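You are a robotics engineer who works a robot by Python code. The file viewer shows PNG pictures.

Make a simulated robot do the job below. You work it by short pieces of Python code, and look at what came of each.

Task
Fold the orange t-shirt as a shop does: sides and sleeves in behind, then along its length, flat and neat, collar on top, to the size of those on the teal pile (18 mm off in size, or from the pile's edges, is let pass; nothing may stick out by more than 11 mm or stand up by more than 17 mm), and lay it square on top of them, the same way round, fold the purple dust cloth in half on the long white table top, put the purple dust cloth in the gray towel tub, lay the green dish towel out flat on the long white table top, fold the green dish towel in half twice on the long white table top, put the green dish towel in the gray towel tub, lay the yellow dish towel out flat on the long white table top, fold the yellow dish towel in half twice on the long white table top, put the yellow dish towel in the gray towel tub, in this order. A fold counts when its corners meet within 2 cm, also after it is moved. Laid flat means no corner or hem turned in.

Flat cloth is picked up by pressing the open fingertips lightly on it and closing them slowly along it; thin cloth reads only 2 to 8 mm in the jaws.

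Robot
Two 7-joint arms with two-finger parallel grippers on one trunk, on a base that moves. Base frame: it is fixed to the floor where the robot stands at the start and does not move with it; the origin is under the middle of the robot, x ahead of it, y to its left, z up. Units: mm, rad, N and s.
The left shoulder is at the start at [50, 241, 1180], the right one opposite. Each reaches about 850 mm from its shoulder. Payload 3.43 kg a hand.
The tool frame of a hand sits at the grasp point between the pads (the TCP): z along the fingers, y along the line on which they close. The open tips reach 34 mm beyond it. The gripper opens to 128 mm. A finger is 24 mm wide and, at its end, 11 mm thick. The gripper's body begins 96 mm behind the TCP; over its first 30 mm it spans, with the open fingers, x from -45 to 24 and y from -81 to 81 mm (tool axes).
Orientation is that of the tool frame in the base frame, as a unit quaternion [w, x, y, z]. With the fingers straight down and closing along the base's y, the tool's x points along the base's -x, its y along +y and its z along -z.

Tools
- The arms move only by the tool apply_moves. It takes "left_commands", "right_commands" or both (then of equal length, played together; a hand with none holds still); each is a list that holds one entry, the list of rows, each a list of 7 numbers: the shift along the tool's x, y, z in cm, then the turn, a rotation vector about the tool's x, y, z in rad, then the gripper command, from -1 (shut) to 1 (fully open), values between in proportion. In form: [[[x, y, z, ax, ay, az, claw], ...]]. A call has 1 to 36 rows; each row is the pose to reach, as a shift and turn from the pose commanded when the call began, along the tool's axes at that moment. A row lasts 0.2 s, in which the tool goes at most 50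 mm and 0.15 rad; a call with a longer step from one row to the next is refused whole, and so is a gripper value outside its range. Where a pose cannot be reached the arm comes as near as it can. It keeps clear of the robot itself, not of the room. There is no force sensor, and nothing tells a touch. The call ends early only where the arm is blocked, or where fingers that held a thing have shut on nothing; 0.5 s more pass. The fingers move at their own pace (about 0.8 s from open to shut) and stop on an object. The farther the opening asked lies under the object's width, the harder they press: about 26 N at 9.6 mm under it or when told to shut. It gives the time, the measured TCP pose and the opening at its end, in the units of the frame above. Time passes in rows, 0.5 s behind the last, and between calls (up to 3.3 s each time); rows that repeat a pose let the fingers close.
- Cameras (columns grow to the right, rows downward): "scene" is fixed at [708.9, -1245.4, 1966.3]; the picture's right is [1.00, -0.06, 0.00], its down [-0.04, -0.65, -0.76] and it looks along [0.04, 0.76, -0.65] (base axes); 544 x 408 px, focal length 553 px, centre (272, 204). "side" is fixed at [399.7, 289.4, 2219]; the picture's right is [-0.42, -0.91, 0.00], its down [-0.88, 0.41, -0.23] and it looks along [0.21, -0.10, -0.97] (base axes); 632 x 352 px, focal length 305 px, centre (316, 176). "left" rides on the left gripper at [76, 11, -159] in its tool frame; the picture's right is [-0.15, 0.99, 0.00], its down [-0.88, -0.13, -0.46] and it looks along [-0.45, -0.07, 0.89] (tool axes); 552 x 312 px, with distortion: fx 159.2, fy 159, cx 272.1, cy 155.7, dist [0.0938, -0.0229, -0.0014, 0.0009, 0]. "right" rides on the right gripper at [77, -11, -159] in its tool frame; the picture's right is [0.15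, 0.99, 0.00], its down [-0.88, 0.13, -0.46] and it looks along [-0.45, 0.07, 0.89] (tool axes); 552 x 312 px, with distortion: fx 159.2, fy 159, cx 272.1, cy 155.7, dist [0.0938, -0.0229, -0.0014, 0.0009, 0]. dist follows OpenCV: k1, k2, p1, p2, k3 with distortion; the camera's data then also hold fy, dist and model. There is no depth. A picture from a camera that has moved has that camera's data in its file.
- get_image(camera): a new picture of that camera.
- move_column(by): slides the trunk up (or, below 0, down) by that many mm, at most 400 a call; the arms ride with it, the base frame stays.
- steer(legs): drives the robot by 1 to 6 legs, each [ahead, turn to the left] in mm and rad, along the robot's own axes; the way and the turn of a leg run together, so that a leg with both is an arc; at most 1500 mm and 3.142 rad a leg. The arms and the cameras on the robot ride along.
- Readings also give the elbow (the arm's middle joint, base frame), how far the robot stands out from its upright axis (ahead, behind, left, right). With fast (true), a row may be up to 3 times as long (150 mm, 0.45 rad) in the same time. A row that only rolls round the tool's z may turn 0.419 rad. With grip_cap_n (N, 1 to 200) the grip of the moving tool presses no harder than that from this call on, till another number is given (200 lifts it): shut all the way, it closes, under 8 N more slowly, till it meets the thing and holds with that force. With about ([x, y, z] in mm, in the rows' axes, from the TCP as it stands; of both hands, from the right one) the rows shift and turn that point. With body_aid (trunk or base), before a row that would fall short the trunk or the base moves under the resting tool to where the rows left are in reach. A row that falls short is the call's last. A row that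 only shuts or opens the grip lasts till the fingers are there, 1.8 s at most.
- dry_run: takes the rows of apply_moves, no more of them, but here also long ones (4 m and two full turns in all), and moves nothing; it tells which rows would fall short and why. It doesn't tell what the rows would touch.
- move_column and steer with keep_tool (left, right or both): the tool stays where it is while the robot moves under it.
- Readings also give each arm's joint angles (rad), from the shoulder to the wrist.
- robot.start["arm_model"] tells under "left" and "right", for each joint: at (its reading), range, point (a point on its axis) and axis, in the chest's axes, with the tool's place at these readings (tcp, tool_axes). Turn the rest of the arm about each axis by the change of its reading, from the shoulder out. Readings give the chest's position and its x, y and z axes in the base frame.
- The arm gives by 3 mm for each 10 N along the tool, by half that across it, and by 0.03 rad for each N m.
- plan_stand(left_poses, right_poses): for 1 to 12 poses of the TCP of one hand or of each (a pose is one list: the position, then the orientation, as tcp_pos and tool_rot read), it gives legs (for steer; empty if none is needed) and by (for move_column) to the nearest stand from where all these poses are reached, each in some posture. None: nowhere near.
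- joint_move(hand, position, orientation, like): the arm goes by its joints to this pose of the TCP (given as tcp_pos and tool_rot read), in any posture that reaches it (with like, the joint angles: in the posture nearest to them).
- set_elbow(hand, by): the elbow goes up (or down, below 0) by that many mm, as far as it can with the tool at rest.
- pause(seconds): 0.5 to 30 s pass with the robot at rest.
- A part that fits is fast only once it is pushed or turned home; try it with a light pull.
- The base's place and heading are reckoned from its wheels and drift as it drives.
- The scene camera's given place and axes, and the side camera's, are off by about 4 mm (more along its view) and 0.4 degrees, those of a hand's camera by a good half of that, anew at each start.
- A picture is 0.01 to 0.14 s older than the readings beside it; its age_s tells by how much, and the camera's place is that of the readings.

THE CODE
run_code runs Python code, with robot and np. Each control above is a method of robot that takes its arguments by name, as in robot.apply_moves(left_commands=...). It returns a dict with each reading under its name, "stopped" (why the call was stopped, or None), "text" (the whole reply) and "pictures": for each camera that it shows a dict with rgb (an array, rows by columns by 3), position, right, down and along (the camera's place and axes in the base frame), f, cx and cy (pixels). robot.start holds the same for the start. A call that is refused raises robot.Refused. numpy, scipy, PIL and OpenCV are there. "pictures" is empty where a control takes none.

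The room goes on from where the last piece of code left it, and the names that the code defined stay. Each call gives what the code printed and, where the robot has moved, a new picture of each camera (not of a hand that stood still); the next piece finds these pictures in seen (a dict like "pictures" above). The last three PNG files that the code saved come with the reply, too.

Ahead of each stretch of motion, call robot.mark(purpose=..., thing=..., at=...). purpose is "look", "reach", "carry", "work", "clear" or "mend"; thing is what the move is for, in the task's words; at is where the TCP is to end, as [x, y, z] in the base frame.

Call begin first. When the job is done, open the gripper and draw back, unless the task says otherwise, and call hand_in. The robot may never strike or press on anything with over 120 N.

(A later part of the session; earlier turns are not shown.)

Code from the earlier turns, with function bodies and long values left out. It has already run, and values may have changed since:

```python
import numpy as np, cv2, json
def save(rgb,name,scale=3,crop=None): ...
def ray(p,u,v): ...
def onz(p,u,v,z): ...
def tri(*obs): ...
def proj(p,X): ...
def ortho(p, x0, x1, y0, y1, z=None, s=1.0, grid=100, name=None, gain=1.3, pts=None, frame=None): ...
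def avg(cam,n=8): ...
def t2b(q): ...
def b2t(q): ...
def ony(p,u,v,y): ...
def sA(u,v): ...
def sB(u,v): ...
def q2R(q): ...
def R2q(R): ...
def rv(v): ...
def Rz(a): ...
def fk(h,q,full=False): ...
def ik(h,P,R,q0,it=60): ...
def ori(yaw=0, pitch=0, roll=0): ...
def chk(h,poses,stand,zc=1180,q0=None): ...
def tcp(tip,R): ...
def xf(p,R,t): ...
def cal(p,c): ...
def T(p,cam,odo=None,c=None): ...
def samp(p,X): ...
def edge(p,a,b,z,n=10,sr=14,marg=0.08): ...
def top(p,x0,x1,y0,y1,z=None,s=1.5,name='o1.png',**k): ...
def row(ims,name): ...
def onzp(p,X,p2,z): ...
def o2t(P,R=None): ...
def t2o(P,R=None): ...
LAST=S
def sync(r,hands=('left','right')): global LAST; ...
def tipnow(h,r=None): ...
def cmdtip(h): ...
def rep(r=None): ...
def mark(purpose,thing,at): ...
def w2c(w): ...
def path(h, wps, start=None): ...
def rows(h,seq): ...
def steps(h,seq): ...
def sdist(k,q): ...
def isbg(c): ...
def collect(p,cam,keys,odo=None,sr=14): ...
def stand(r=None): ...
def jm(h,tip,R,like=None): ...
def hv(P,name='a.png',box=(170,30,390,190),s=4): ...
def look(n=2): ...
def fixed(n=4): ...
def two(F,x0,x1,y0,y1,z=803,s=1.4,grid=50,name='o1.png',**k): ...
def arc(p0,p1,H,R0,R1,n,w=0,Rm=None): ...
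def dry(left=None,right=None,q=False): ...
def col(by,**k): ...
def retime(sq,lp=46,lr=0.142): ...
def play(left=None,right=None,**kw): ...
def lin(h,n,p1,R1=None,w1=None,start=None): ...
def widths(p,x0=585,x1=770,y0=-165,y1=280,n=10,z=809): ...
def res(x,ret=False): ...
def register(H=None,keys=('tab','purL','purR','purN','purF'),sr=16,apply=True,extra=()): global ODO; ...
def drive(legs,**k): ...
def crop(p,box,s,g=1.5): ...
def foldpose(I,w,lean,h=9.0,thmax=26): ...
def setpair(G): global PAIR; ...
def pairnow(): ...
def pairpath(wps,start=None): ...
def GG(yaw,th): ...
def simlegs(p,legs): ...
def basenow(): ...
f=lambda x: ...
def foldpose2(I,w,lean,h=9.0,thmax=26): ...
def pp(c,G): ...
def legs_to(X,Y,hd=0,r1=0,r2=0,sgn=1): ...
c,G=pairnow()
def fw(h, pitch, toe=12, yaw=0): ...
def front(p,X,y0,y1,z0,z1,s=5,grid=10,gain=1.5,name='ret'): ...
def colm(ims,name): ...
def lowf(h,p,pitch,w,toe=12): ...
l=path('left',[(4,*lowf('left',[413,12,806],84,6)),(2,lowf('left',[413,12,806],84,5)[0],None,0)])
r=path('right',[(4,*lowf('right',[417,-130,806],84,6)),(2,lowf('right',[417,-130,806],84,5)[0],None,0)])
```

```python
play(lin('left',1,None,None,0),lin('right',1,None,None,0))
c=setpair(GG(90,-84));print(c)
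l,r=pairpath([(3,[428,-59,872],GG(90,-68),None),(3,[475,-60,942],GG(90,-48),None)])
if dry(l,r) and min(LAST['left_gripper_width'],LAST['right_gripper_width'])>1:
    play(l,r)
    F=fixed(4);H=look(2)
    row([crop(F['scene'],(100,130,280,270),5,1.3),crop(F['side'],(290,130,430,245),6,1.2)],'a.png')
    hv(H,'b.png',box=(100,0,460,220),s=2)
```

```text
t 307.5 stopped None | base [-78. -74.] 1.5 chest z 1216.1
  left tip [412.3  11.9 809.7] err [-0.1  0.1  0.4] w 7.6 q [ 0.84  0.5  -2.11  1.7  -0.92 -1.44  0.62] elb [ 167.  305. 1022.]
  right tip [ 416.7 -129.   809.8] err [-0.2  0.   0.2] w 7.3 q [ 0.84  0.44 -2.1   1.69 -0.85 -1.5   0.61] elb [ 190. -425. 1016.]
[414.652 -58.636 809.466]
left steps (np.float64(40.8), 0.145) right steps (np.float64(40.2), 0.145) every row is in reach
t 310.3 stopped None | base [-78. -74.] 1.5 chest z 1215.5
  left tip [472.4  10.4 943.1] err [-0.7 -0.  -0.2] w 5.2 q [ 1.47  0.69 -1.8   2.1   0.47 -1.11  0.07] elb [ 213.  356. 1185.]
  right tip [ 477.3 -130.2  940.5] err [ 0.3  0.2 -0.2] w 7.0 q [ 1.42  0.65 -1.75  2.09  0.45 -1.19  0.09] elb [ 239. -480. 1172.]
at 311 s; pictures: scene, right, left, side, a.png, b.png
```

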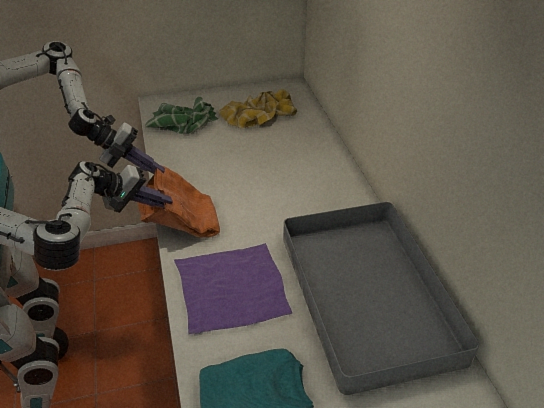

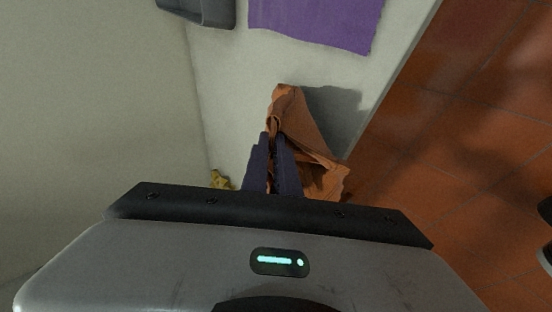

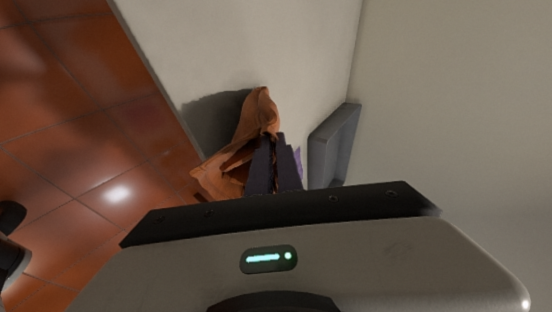

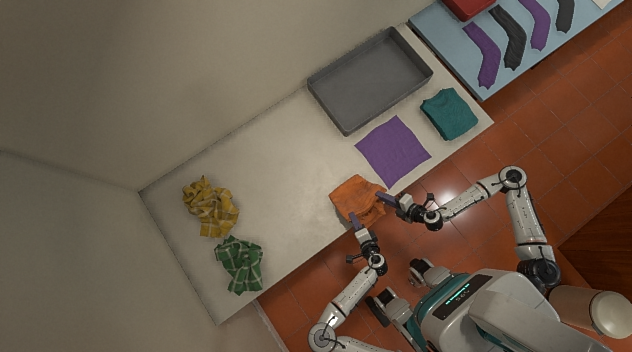

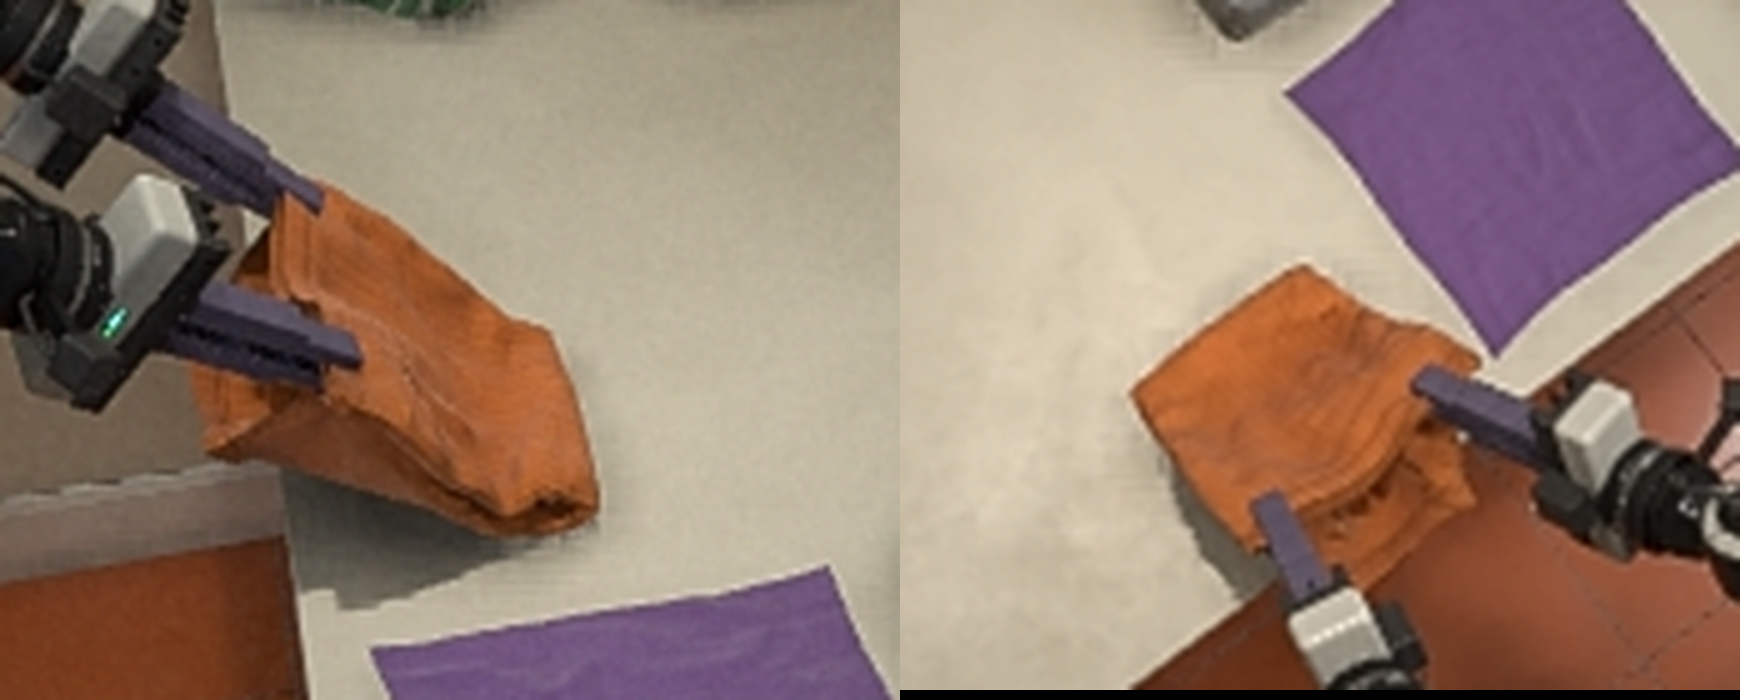

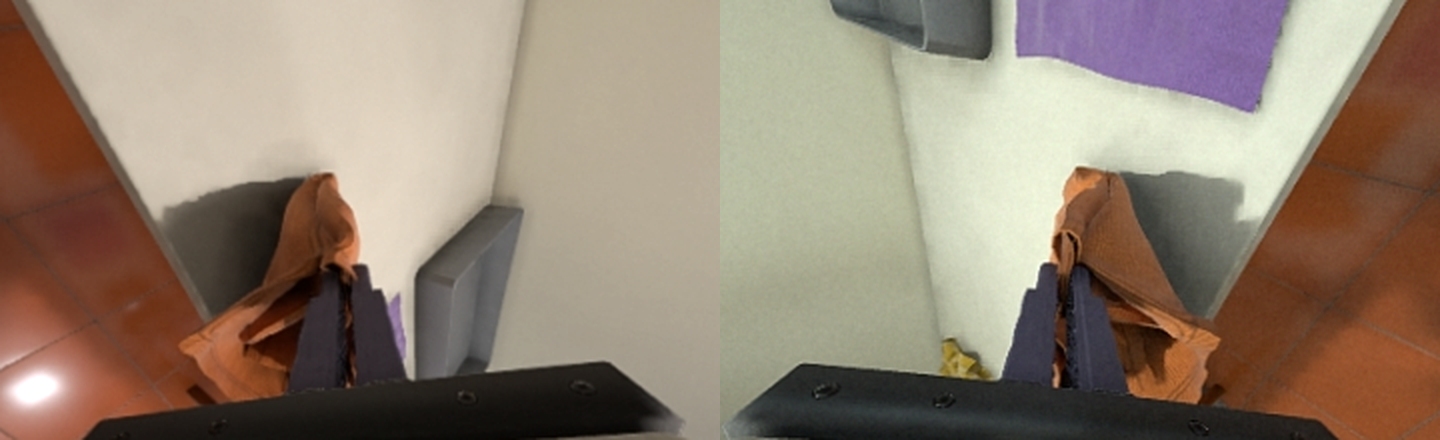

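```python
H=look(8);F=fixed(8)
row([crop(H['left'],(180,75,310,205),6.5,1.5),crop(H['right'],(240,75,370,205),6.5,1.9)],'a.png')
row([crop(F['scene'],(125,155,235,245),8,1.4),crop(F['side'],(322,168,402,240),10,1.3)],'b.png')
```

```text
at 311 s; pictures: a.png, b.png
```

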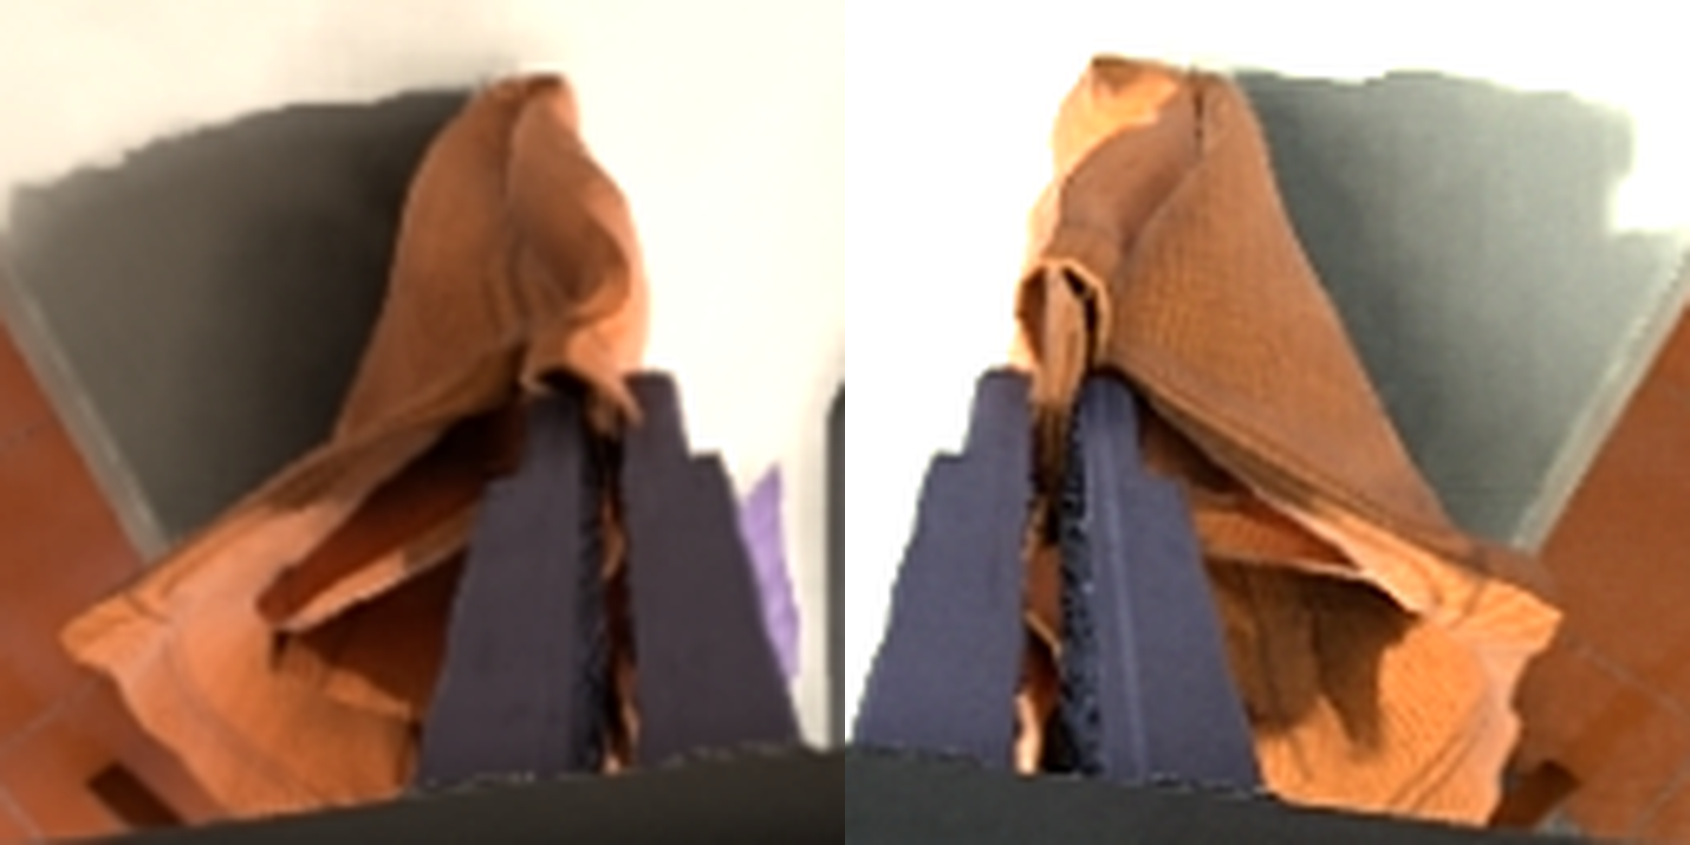

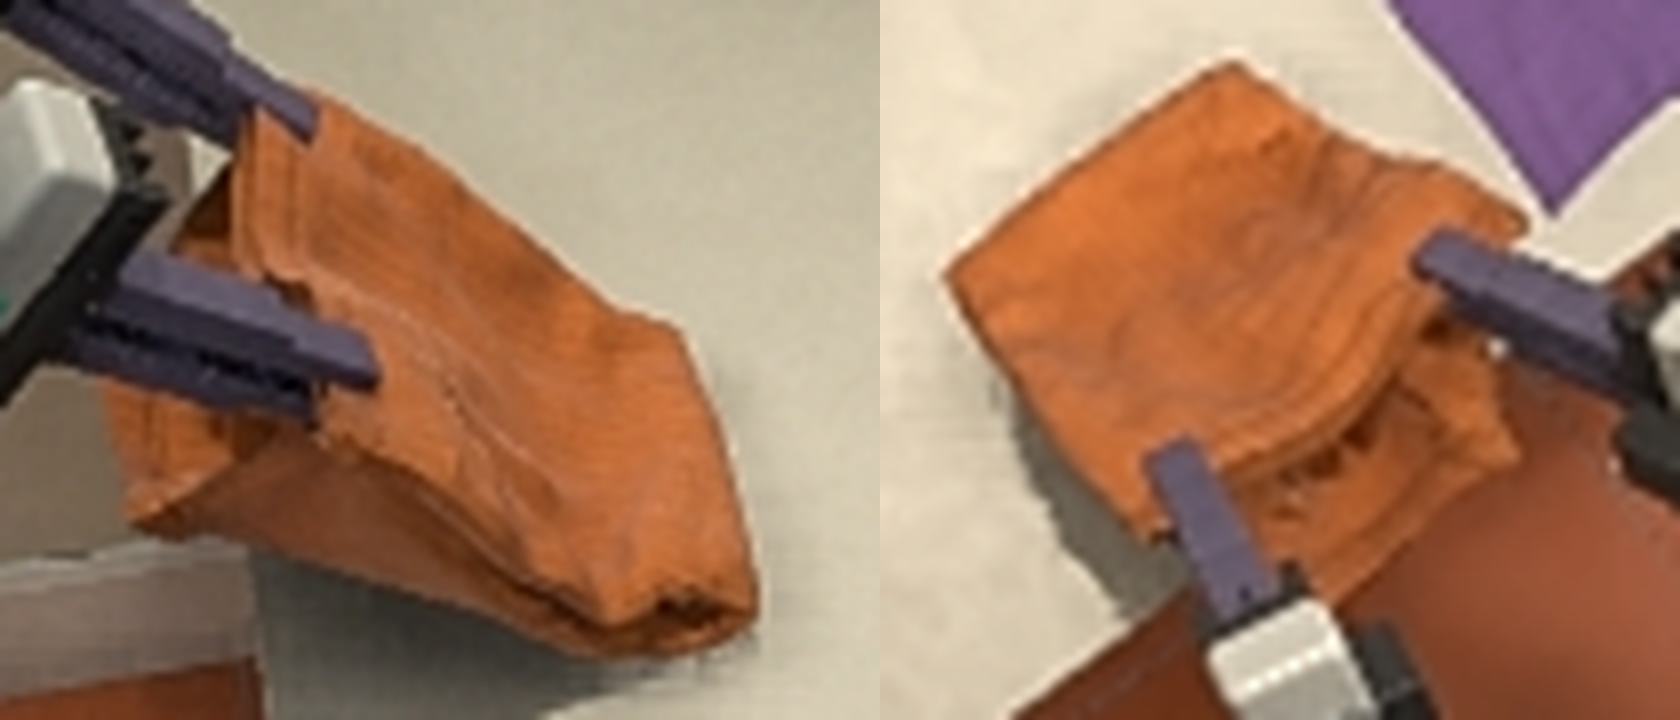

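```python
mark('mend','orange t-shirt',[335,-59,820])
l,r=pairpath([(3,[427,-59,872],GG(90,-68),None),(4,[409,-59,812],GG(90,-84),None)])
for h,s in(('left',l),('right',r)):
    p,R,w=s[-1];up=R[:,1]*(1 if h=='left' else -1)
    s+=path(h,[(3,p+up*12,None,36),(4,p+up*9-R[:,2]*45,None,36)],start=s[-1])
if dry(l,r):
    play(l,r)
    H=look(8);p=T(H['left'],'left');q=T(H['right'],'right')
    colm([front(p,395,-210,110,750,850,gain=1.2),front(q,395,-210,110,750,850,gain=1.7)],'a.png')
    F=fixed(8);two(F,350,650,-220,100,z=810,s=2.7,name='b.png',grid=20)
```

```text
left steps (np.float64(41.9), 0.148) right steps (np.float64(41.2), 0.148) every row is in reach
t 314.0 stopped None | base [-78. -74.] 1.5 chest z 1216.6
  left tip [363.3  20.8 825.3] err [-0.6 -0.2 -0.1] w 36.3 q [ 0.8   0.56 -2.14  1.86 -0.98 -1.55  0.55] elb [ 152.  322. 1020.]
  right tip [ 368.7 -139.1  825.7] err [ 0.2 -0.2 -0.1] w 36.1 q [ 0.8   0.49 -2.14  1.84 -0.92 -1.61  0.53] elb [ 176. -441. 1012.]
at 314 s; pictures: scene, right, left, side, a.png, b.png
```

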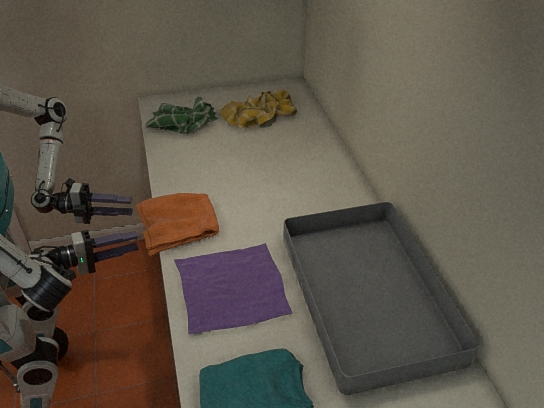

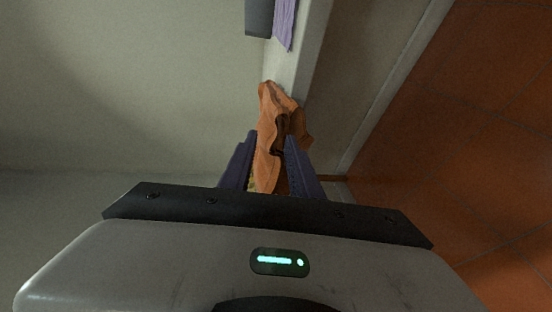

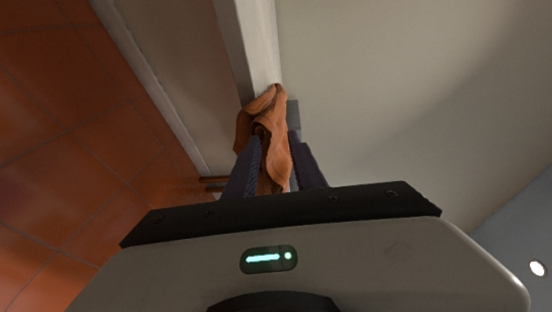

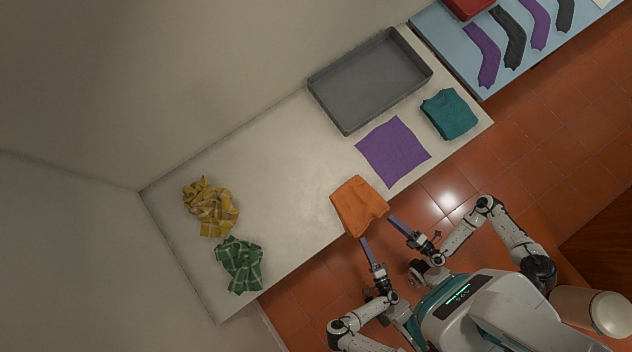

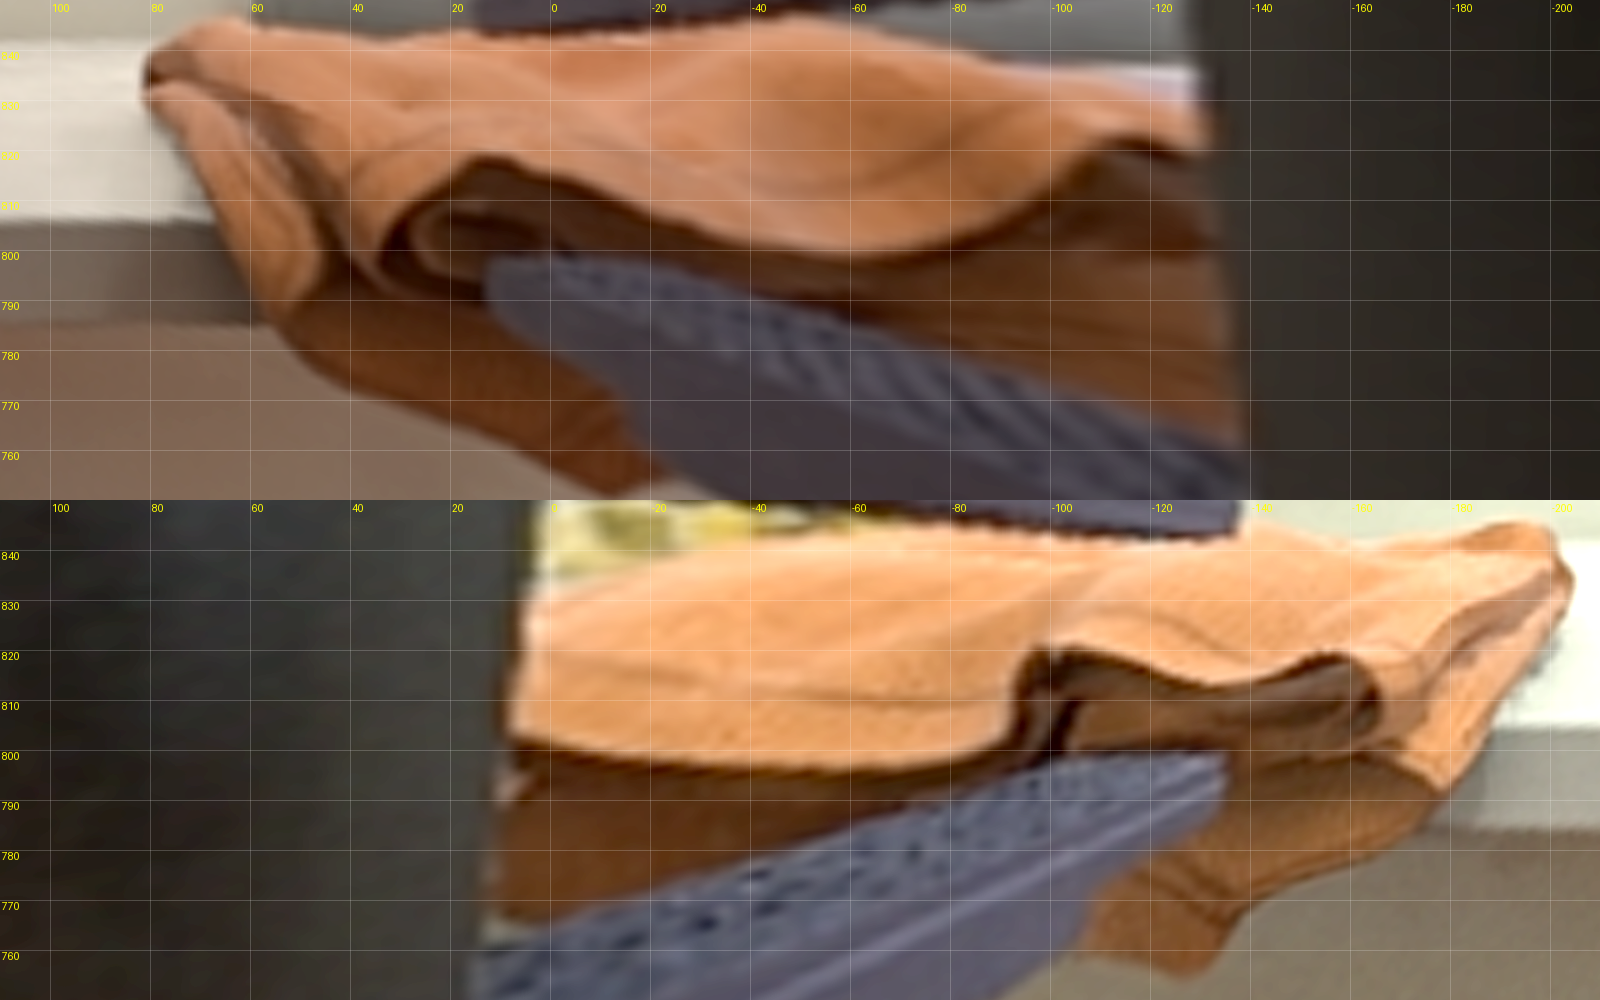

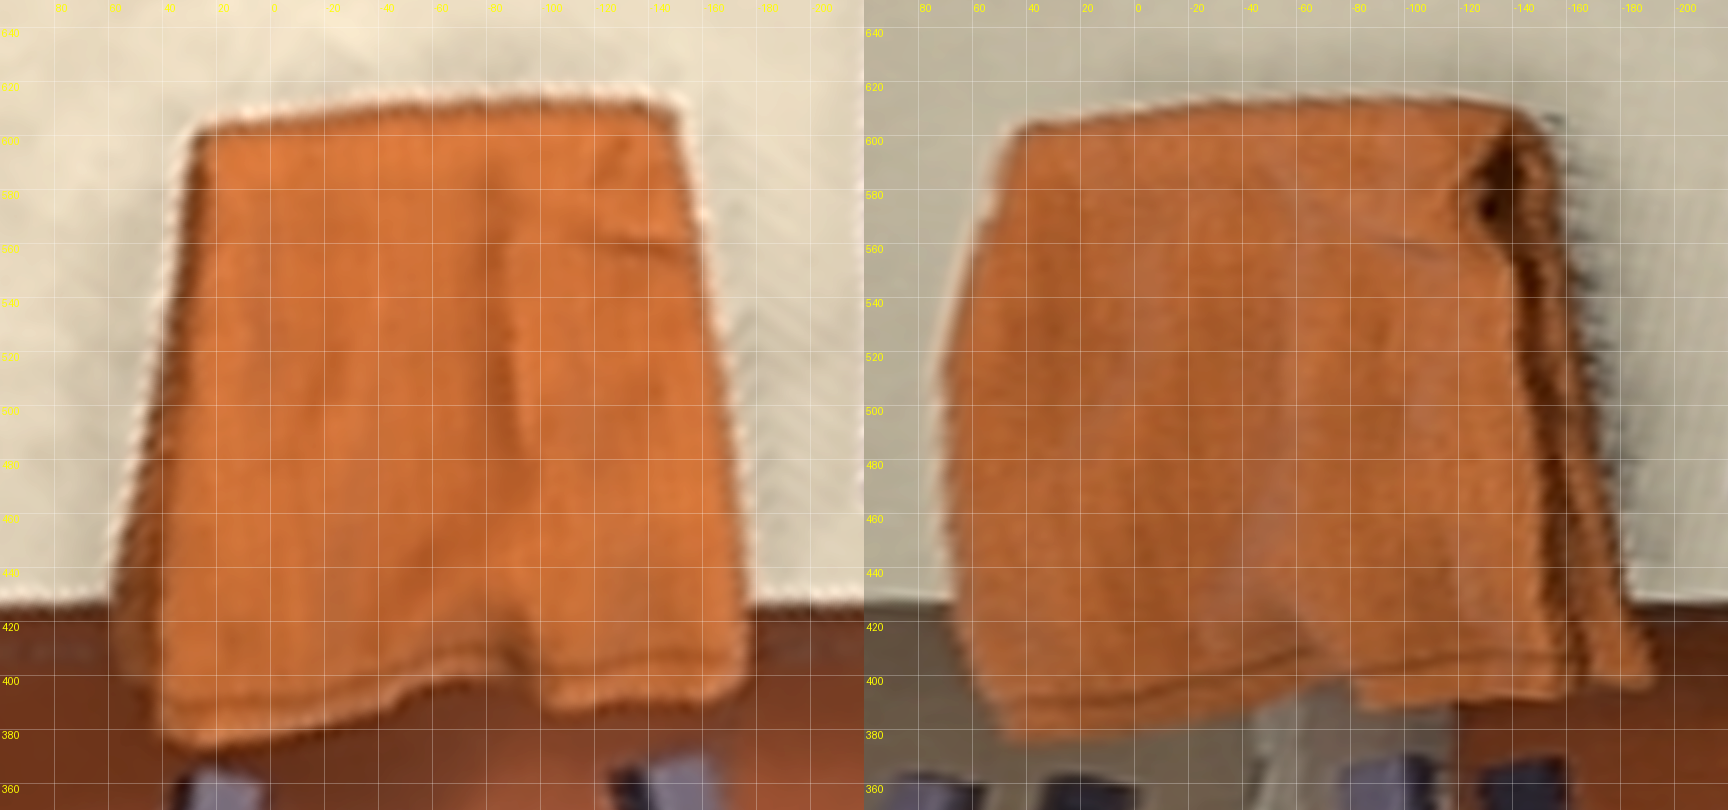

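```python
def cen(h,p,pitch,w,toe): return (np.array(p,float),fw(h,pitch,toe),w)
l=path('left',[(2,*cen('left',[358,5,800],85,18,16)),(3,*cen('left',[366,-18,776],86,1,22))])
r=path('right',[(2,*cen('right',[364,-115,800],85,18,15)),(3,*cen('right',[376,-86,776],86,1,18))])
if dry(l,r):
    mark('reach','orange t-shirt side flaps',tcp(*l[-1][:2]))
    play(l,r)
    H=look(8);p=T(H['left'],'left');q=T(H['right'],'right');print(p['position'],q['position'])
    colm([front(p,392,-210,110,740,840,gain=1.5),front(q,392,-210,110,740,840,gain=2.1)],'a.png')
```

```text
left steps (np.float64(18.0), 0.043) right steps (np.float64(21.0), 0.034) every row is in reach
t 315.9 stopped None | base [-78. -74.] 1.4 chest z 1216.7
  left tip [365.2 -18.4 776.2] err [-0.8 -0.4  0.2] w 0.0 q [ 0.73  0.48 -2.15  1.59 -1.14 -1.38  0.72] elb [145. 300. 999.]
  right tip [376.  -85.6 775.5] err [-0.   0.4 -0.5] w 0.0 q [ 0.74  0.32 -2.16  1.52 -0.98 -1.51  0.67] elb [ 174. -392.  987.]
[213.369 126.384 795.74 ] [ 215.589 -219.122  796.297]
at 316 s; pictures: scene, right, left, side, a.png
```

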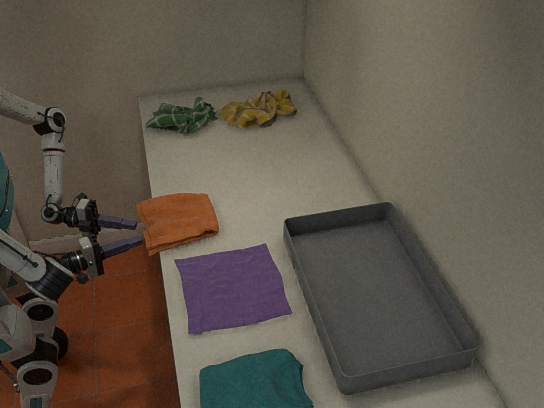

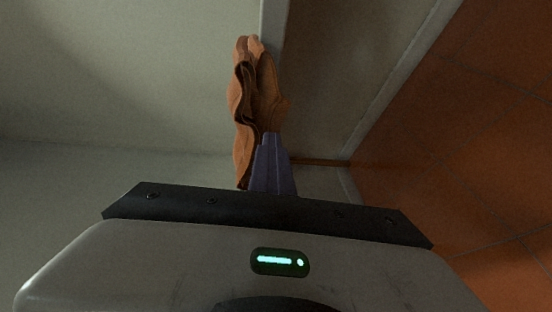

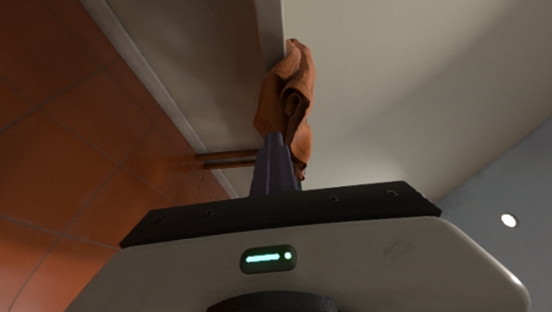

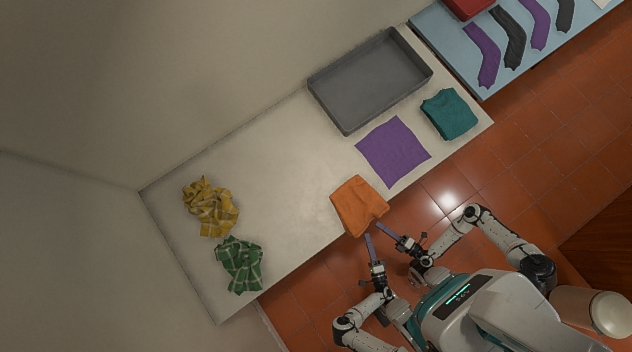

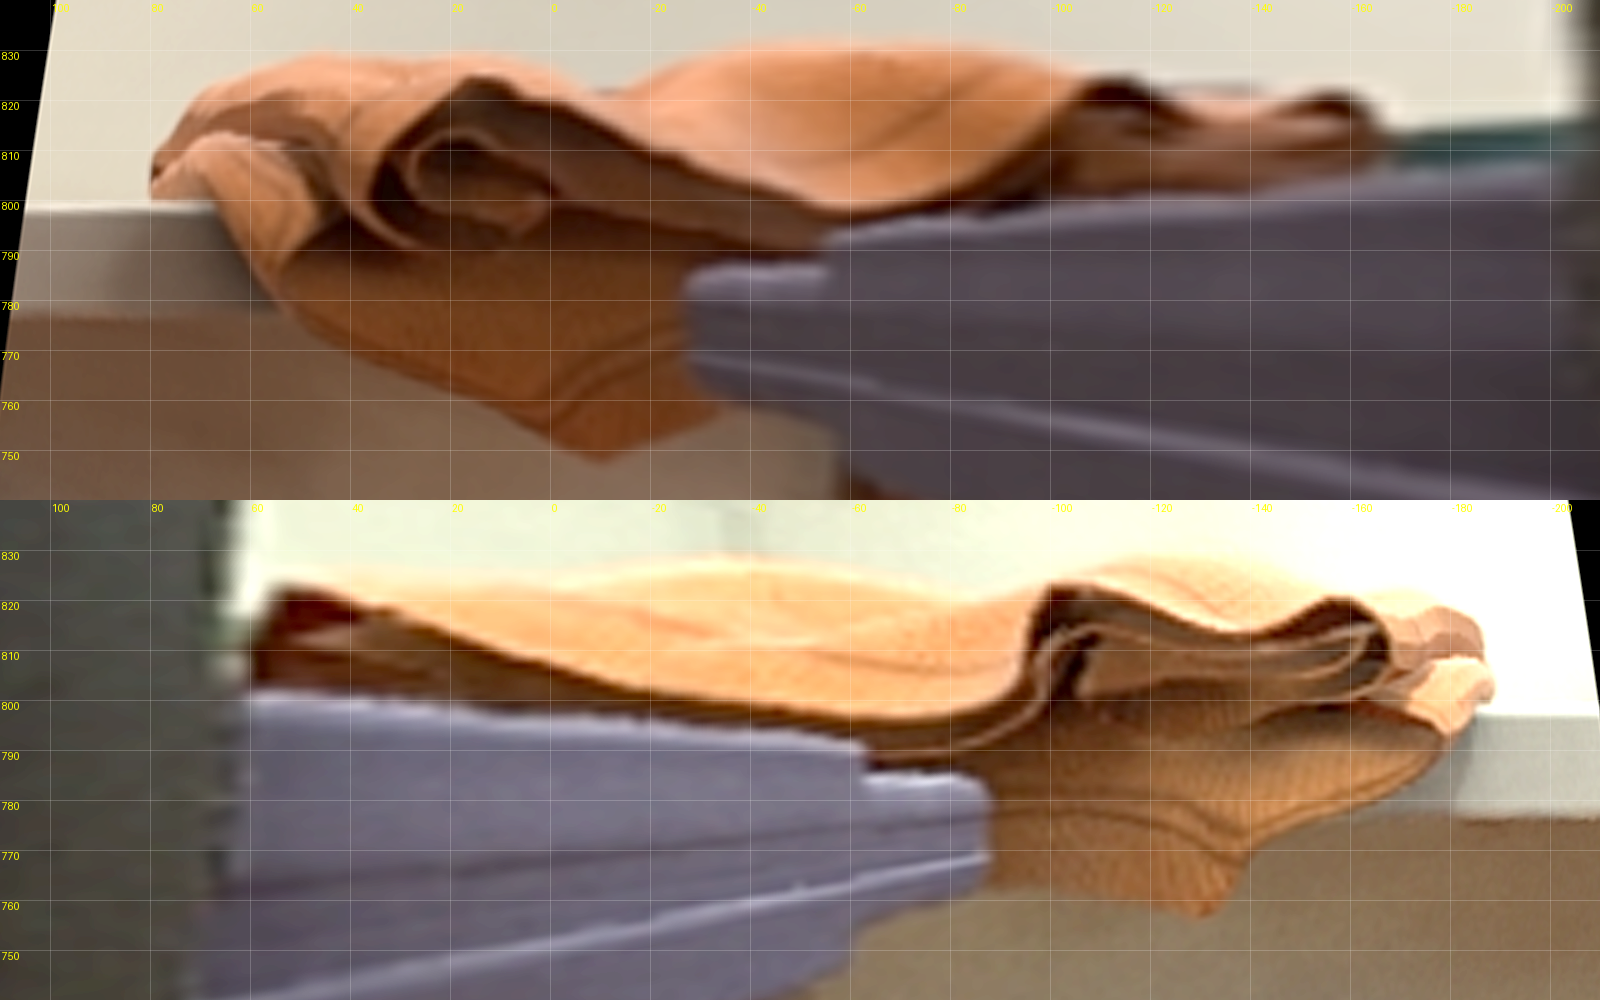

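```python
l=path('left',[(3,*cen('left',[398,-20,777],86,1,22)),(3,*lowf('left',[398,-19,786],86,28,22)),(3,*lowf('left',[401,16,786],86,28,22))])
r=path('right',[(3,*cen('right',[408,-85,777],86,1,18)),(3,*lowf('right',[406,-86,789],86,25,18)),(3,*lowf('right',[404,-122,790],86,25,18))])
if dry(l,r):
    play(l,r)
    H=look(8);p=T(H['left'],'left');q=T(H['right'],'right');print(p['position'],q['position'])
    colm([front(p,392,-210,110,750,850,gain=1.5),front(q,392,-210,110,750,850,gain=2.1)],'a.png')
    F=fixed(8);two(F,350,500,-220,100,z=810,s=2.7,name='b.png',grid=20)
```

```text
left steps (np.float64(16.8), 0.0) right steps (np.float64(17.2), 0.0) every row is in reach
t 318.0 stopped None | base [-78. -74.] 1.5 chest z 1215.3
  left tip [400.9  16.1 800.5] err [-1.1  0.1  0.5] w 28.1 q [ 0.83  0.59 -2.14  1.66 -1.14 -1.29  0.76] elb [ 154.  331. 1028.]
  right tip [ 404.9 -121.8  802.5] err [ 0.   0.2 -0. ] w 24.8 q [ 0.84  0.46 -2.16  1.65 -0.97 -1.45  0.67] elb [ 187. -432. 1016.]
[249.259 160.812 819.838] [ 244.551 -255.42   823.599]
at 318 s; pictures: scene, right, left, side, a.png, b.png
```

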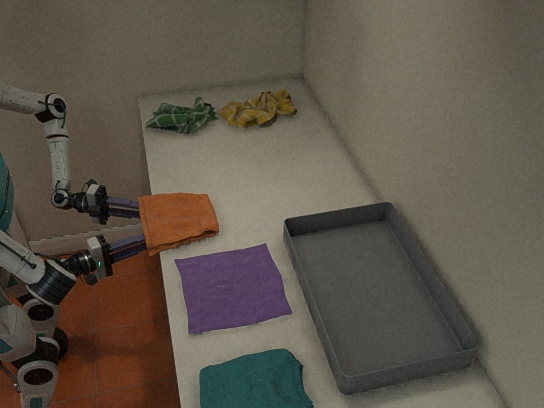

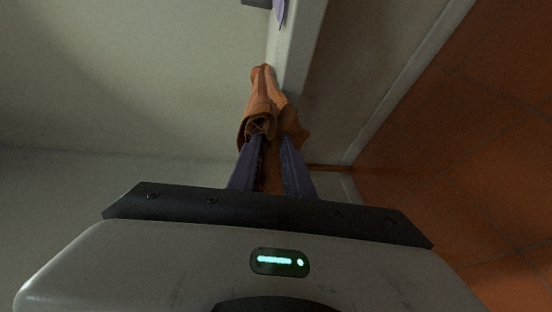

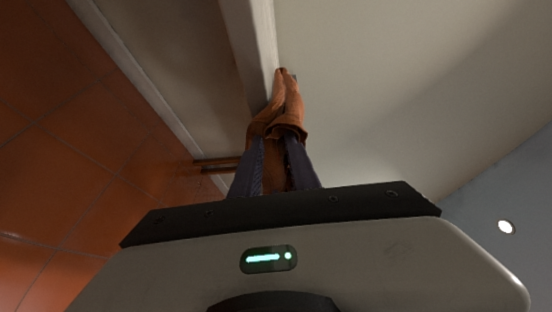

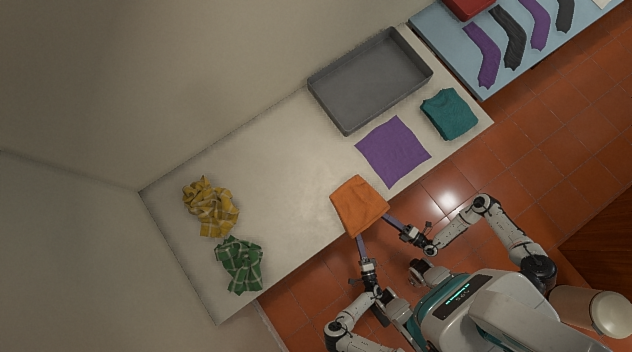

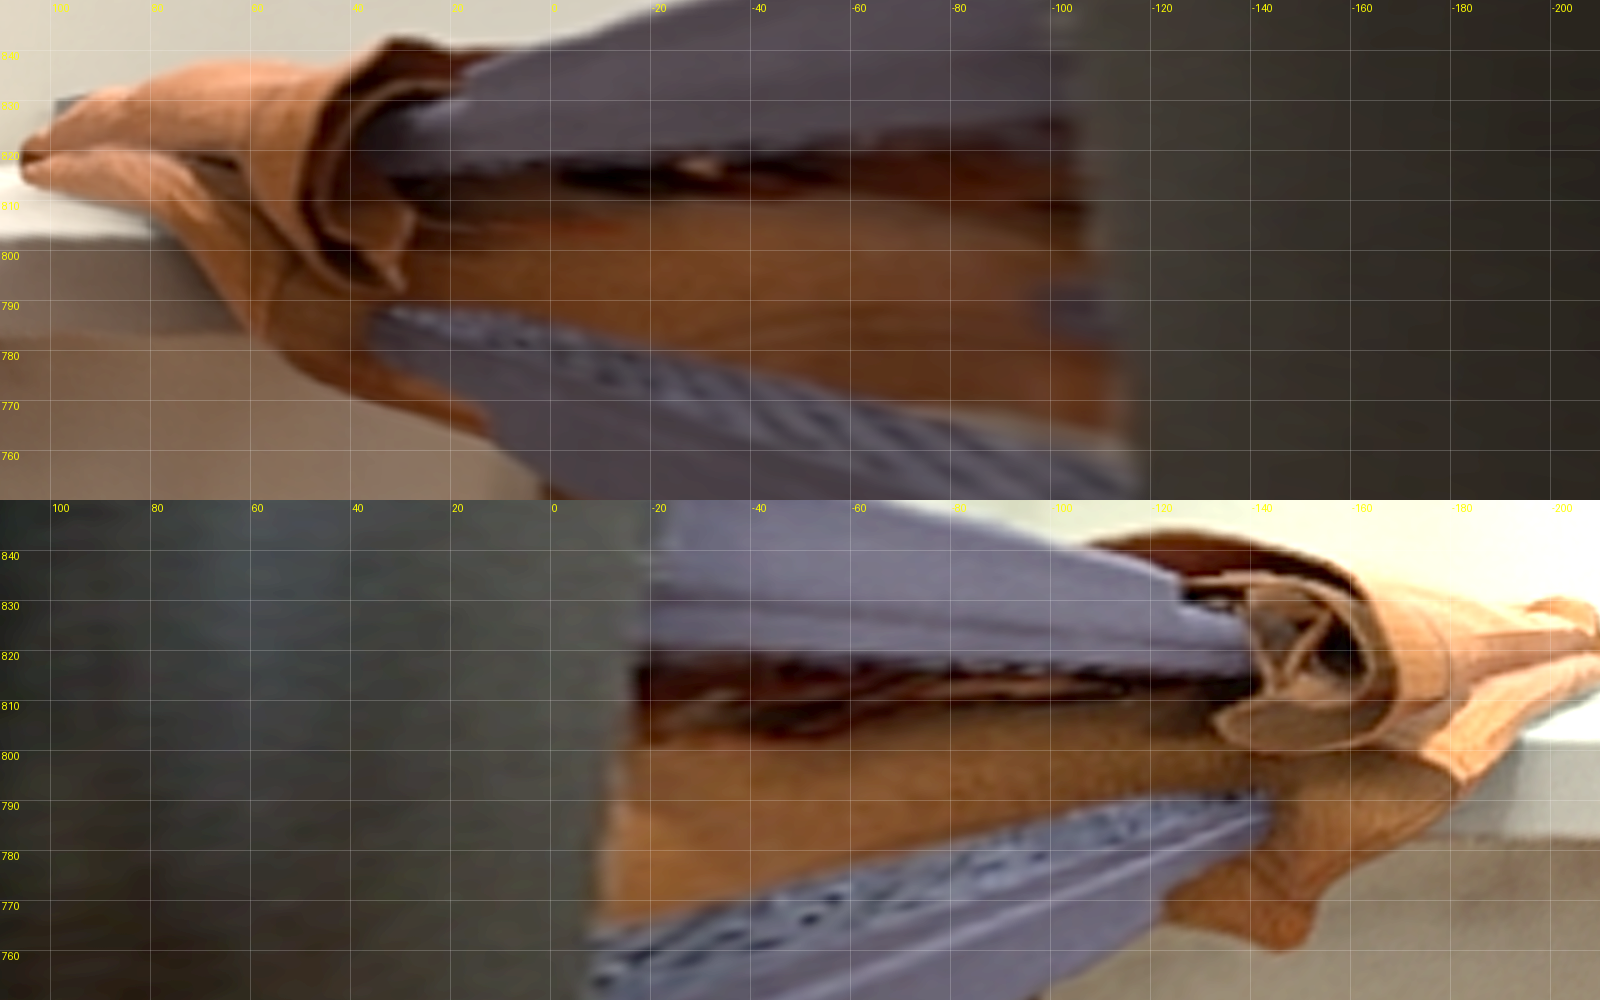

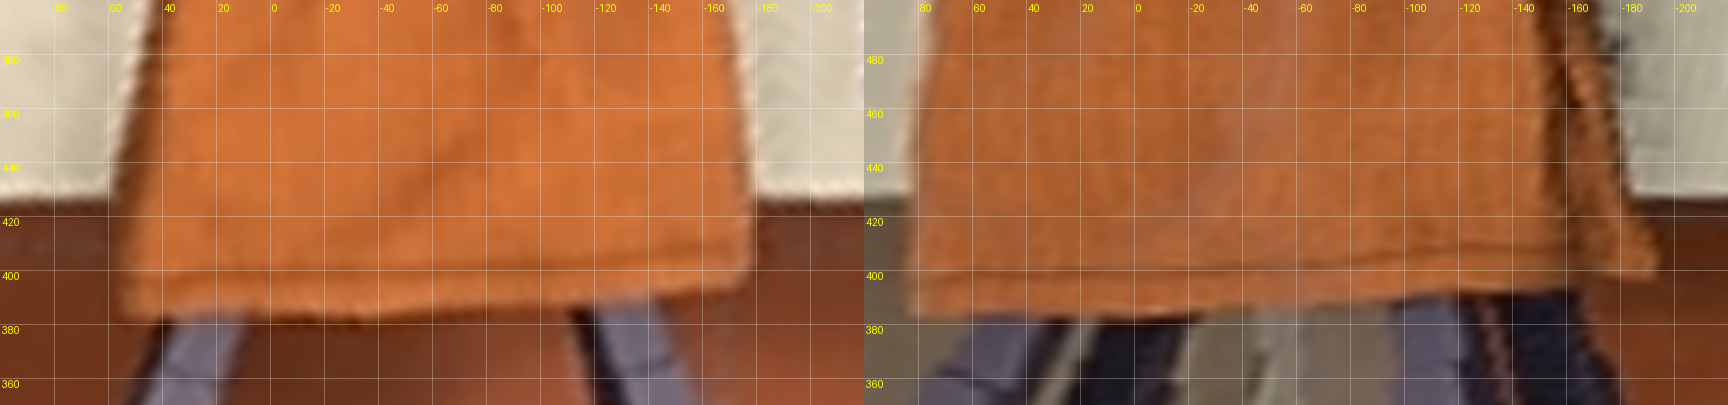

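```python
l=path('left',[(3,*lowf('left',[403,16,786],86,38,22)),(3,*lowf('left',[405,16,788],86,38,22)),(3,*lowf('left',[406,25,788],86,34,22))])
r=path('right',[(3,*lowf('right',[406,-100,790],86,38,18)),(3,*lowf('right',[407,-98,790],86,42,18)),(3,*lowf('right',[407,-124,790],86,38,18))])
if dry(l,r):
    play(l,r)
    H=look(8);p=T(H['left'],'left');q=T(H['right'],'right');print(p['position'],q['position'])
    colm([front(p,392,-210,110,760,860,gain=1.5),front(q,392,-210,110,760,860,gain=2.1)],'a.png')
    F=fixed(8);two(F,350,500,-220,100,z=810,s=2.7,name='b.png',grid=20)
```

```text
left steps (np.float64(4.5), 0.0) right steps (np.float64(12.6), 0.0) every row is in reach
t 321.2 stopped None | base [-78. -74.] 1.5 chest z 1215.8
  left tip [406.6  24.9 804.9] err [-0.6 -0.1 -0.1] w 32.1 q [ 0.85  0.62 -2.13  1.67 -1.15 -1.27  0.78] elb [ 153.  338. 1034.]
  right tip [ 408.3 -124.5  808.9] err [-0.  -0.5 -0.1] w 37.8 q [ 0.85  0.47 -2.16  1.67 -0.96 -1.45  0.66] elb [ 190. -435. 1020.]
[254.956 170.131 824.339] [ 247.76  -257.846  829.999]
at 321 s; pictures: scene, right, left, side, a.png, b.png
```

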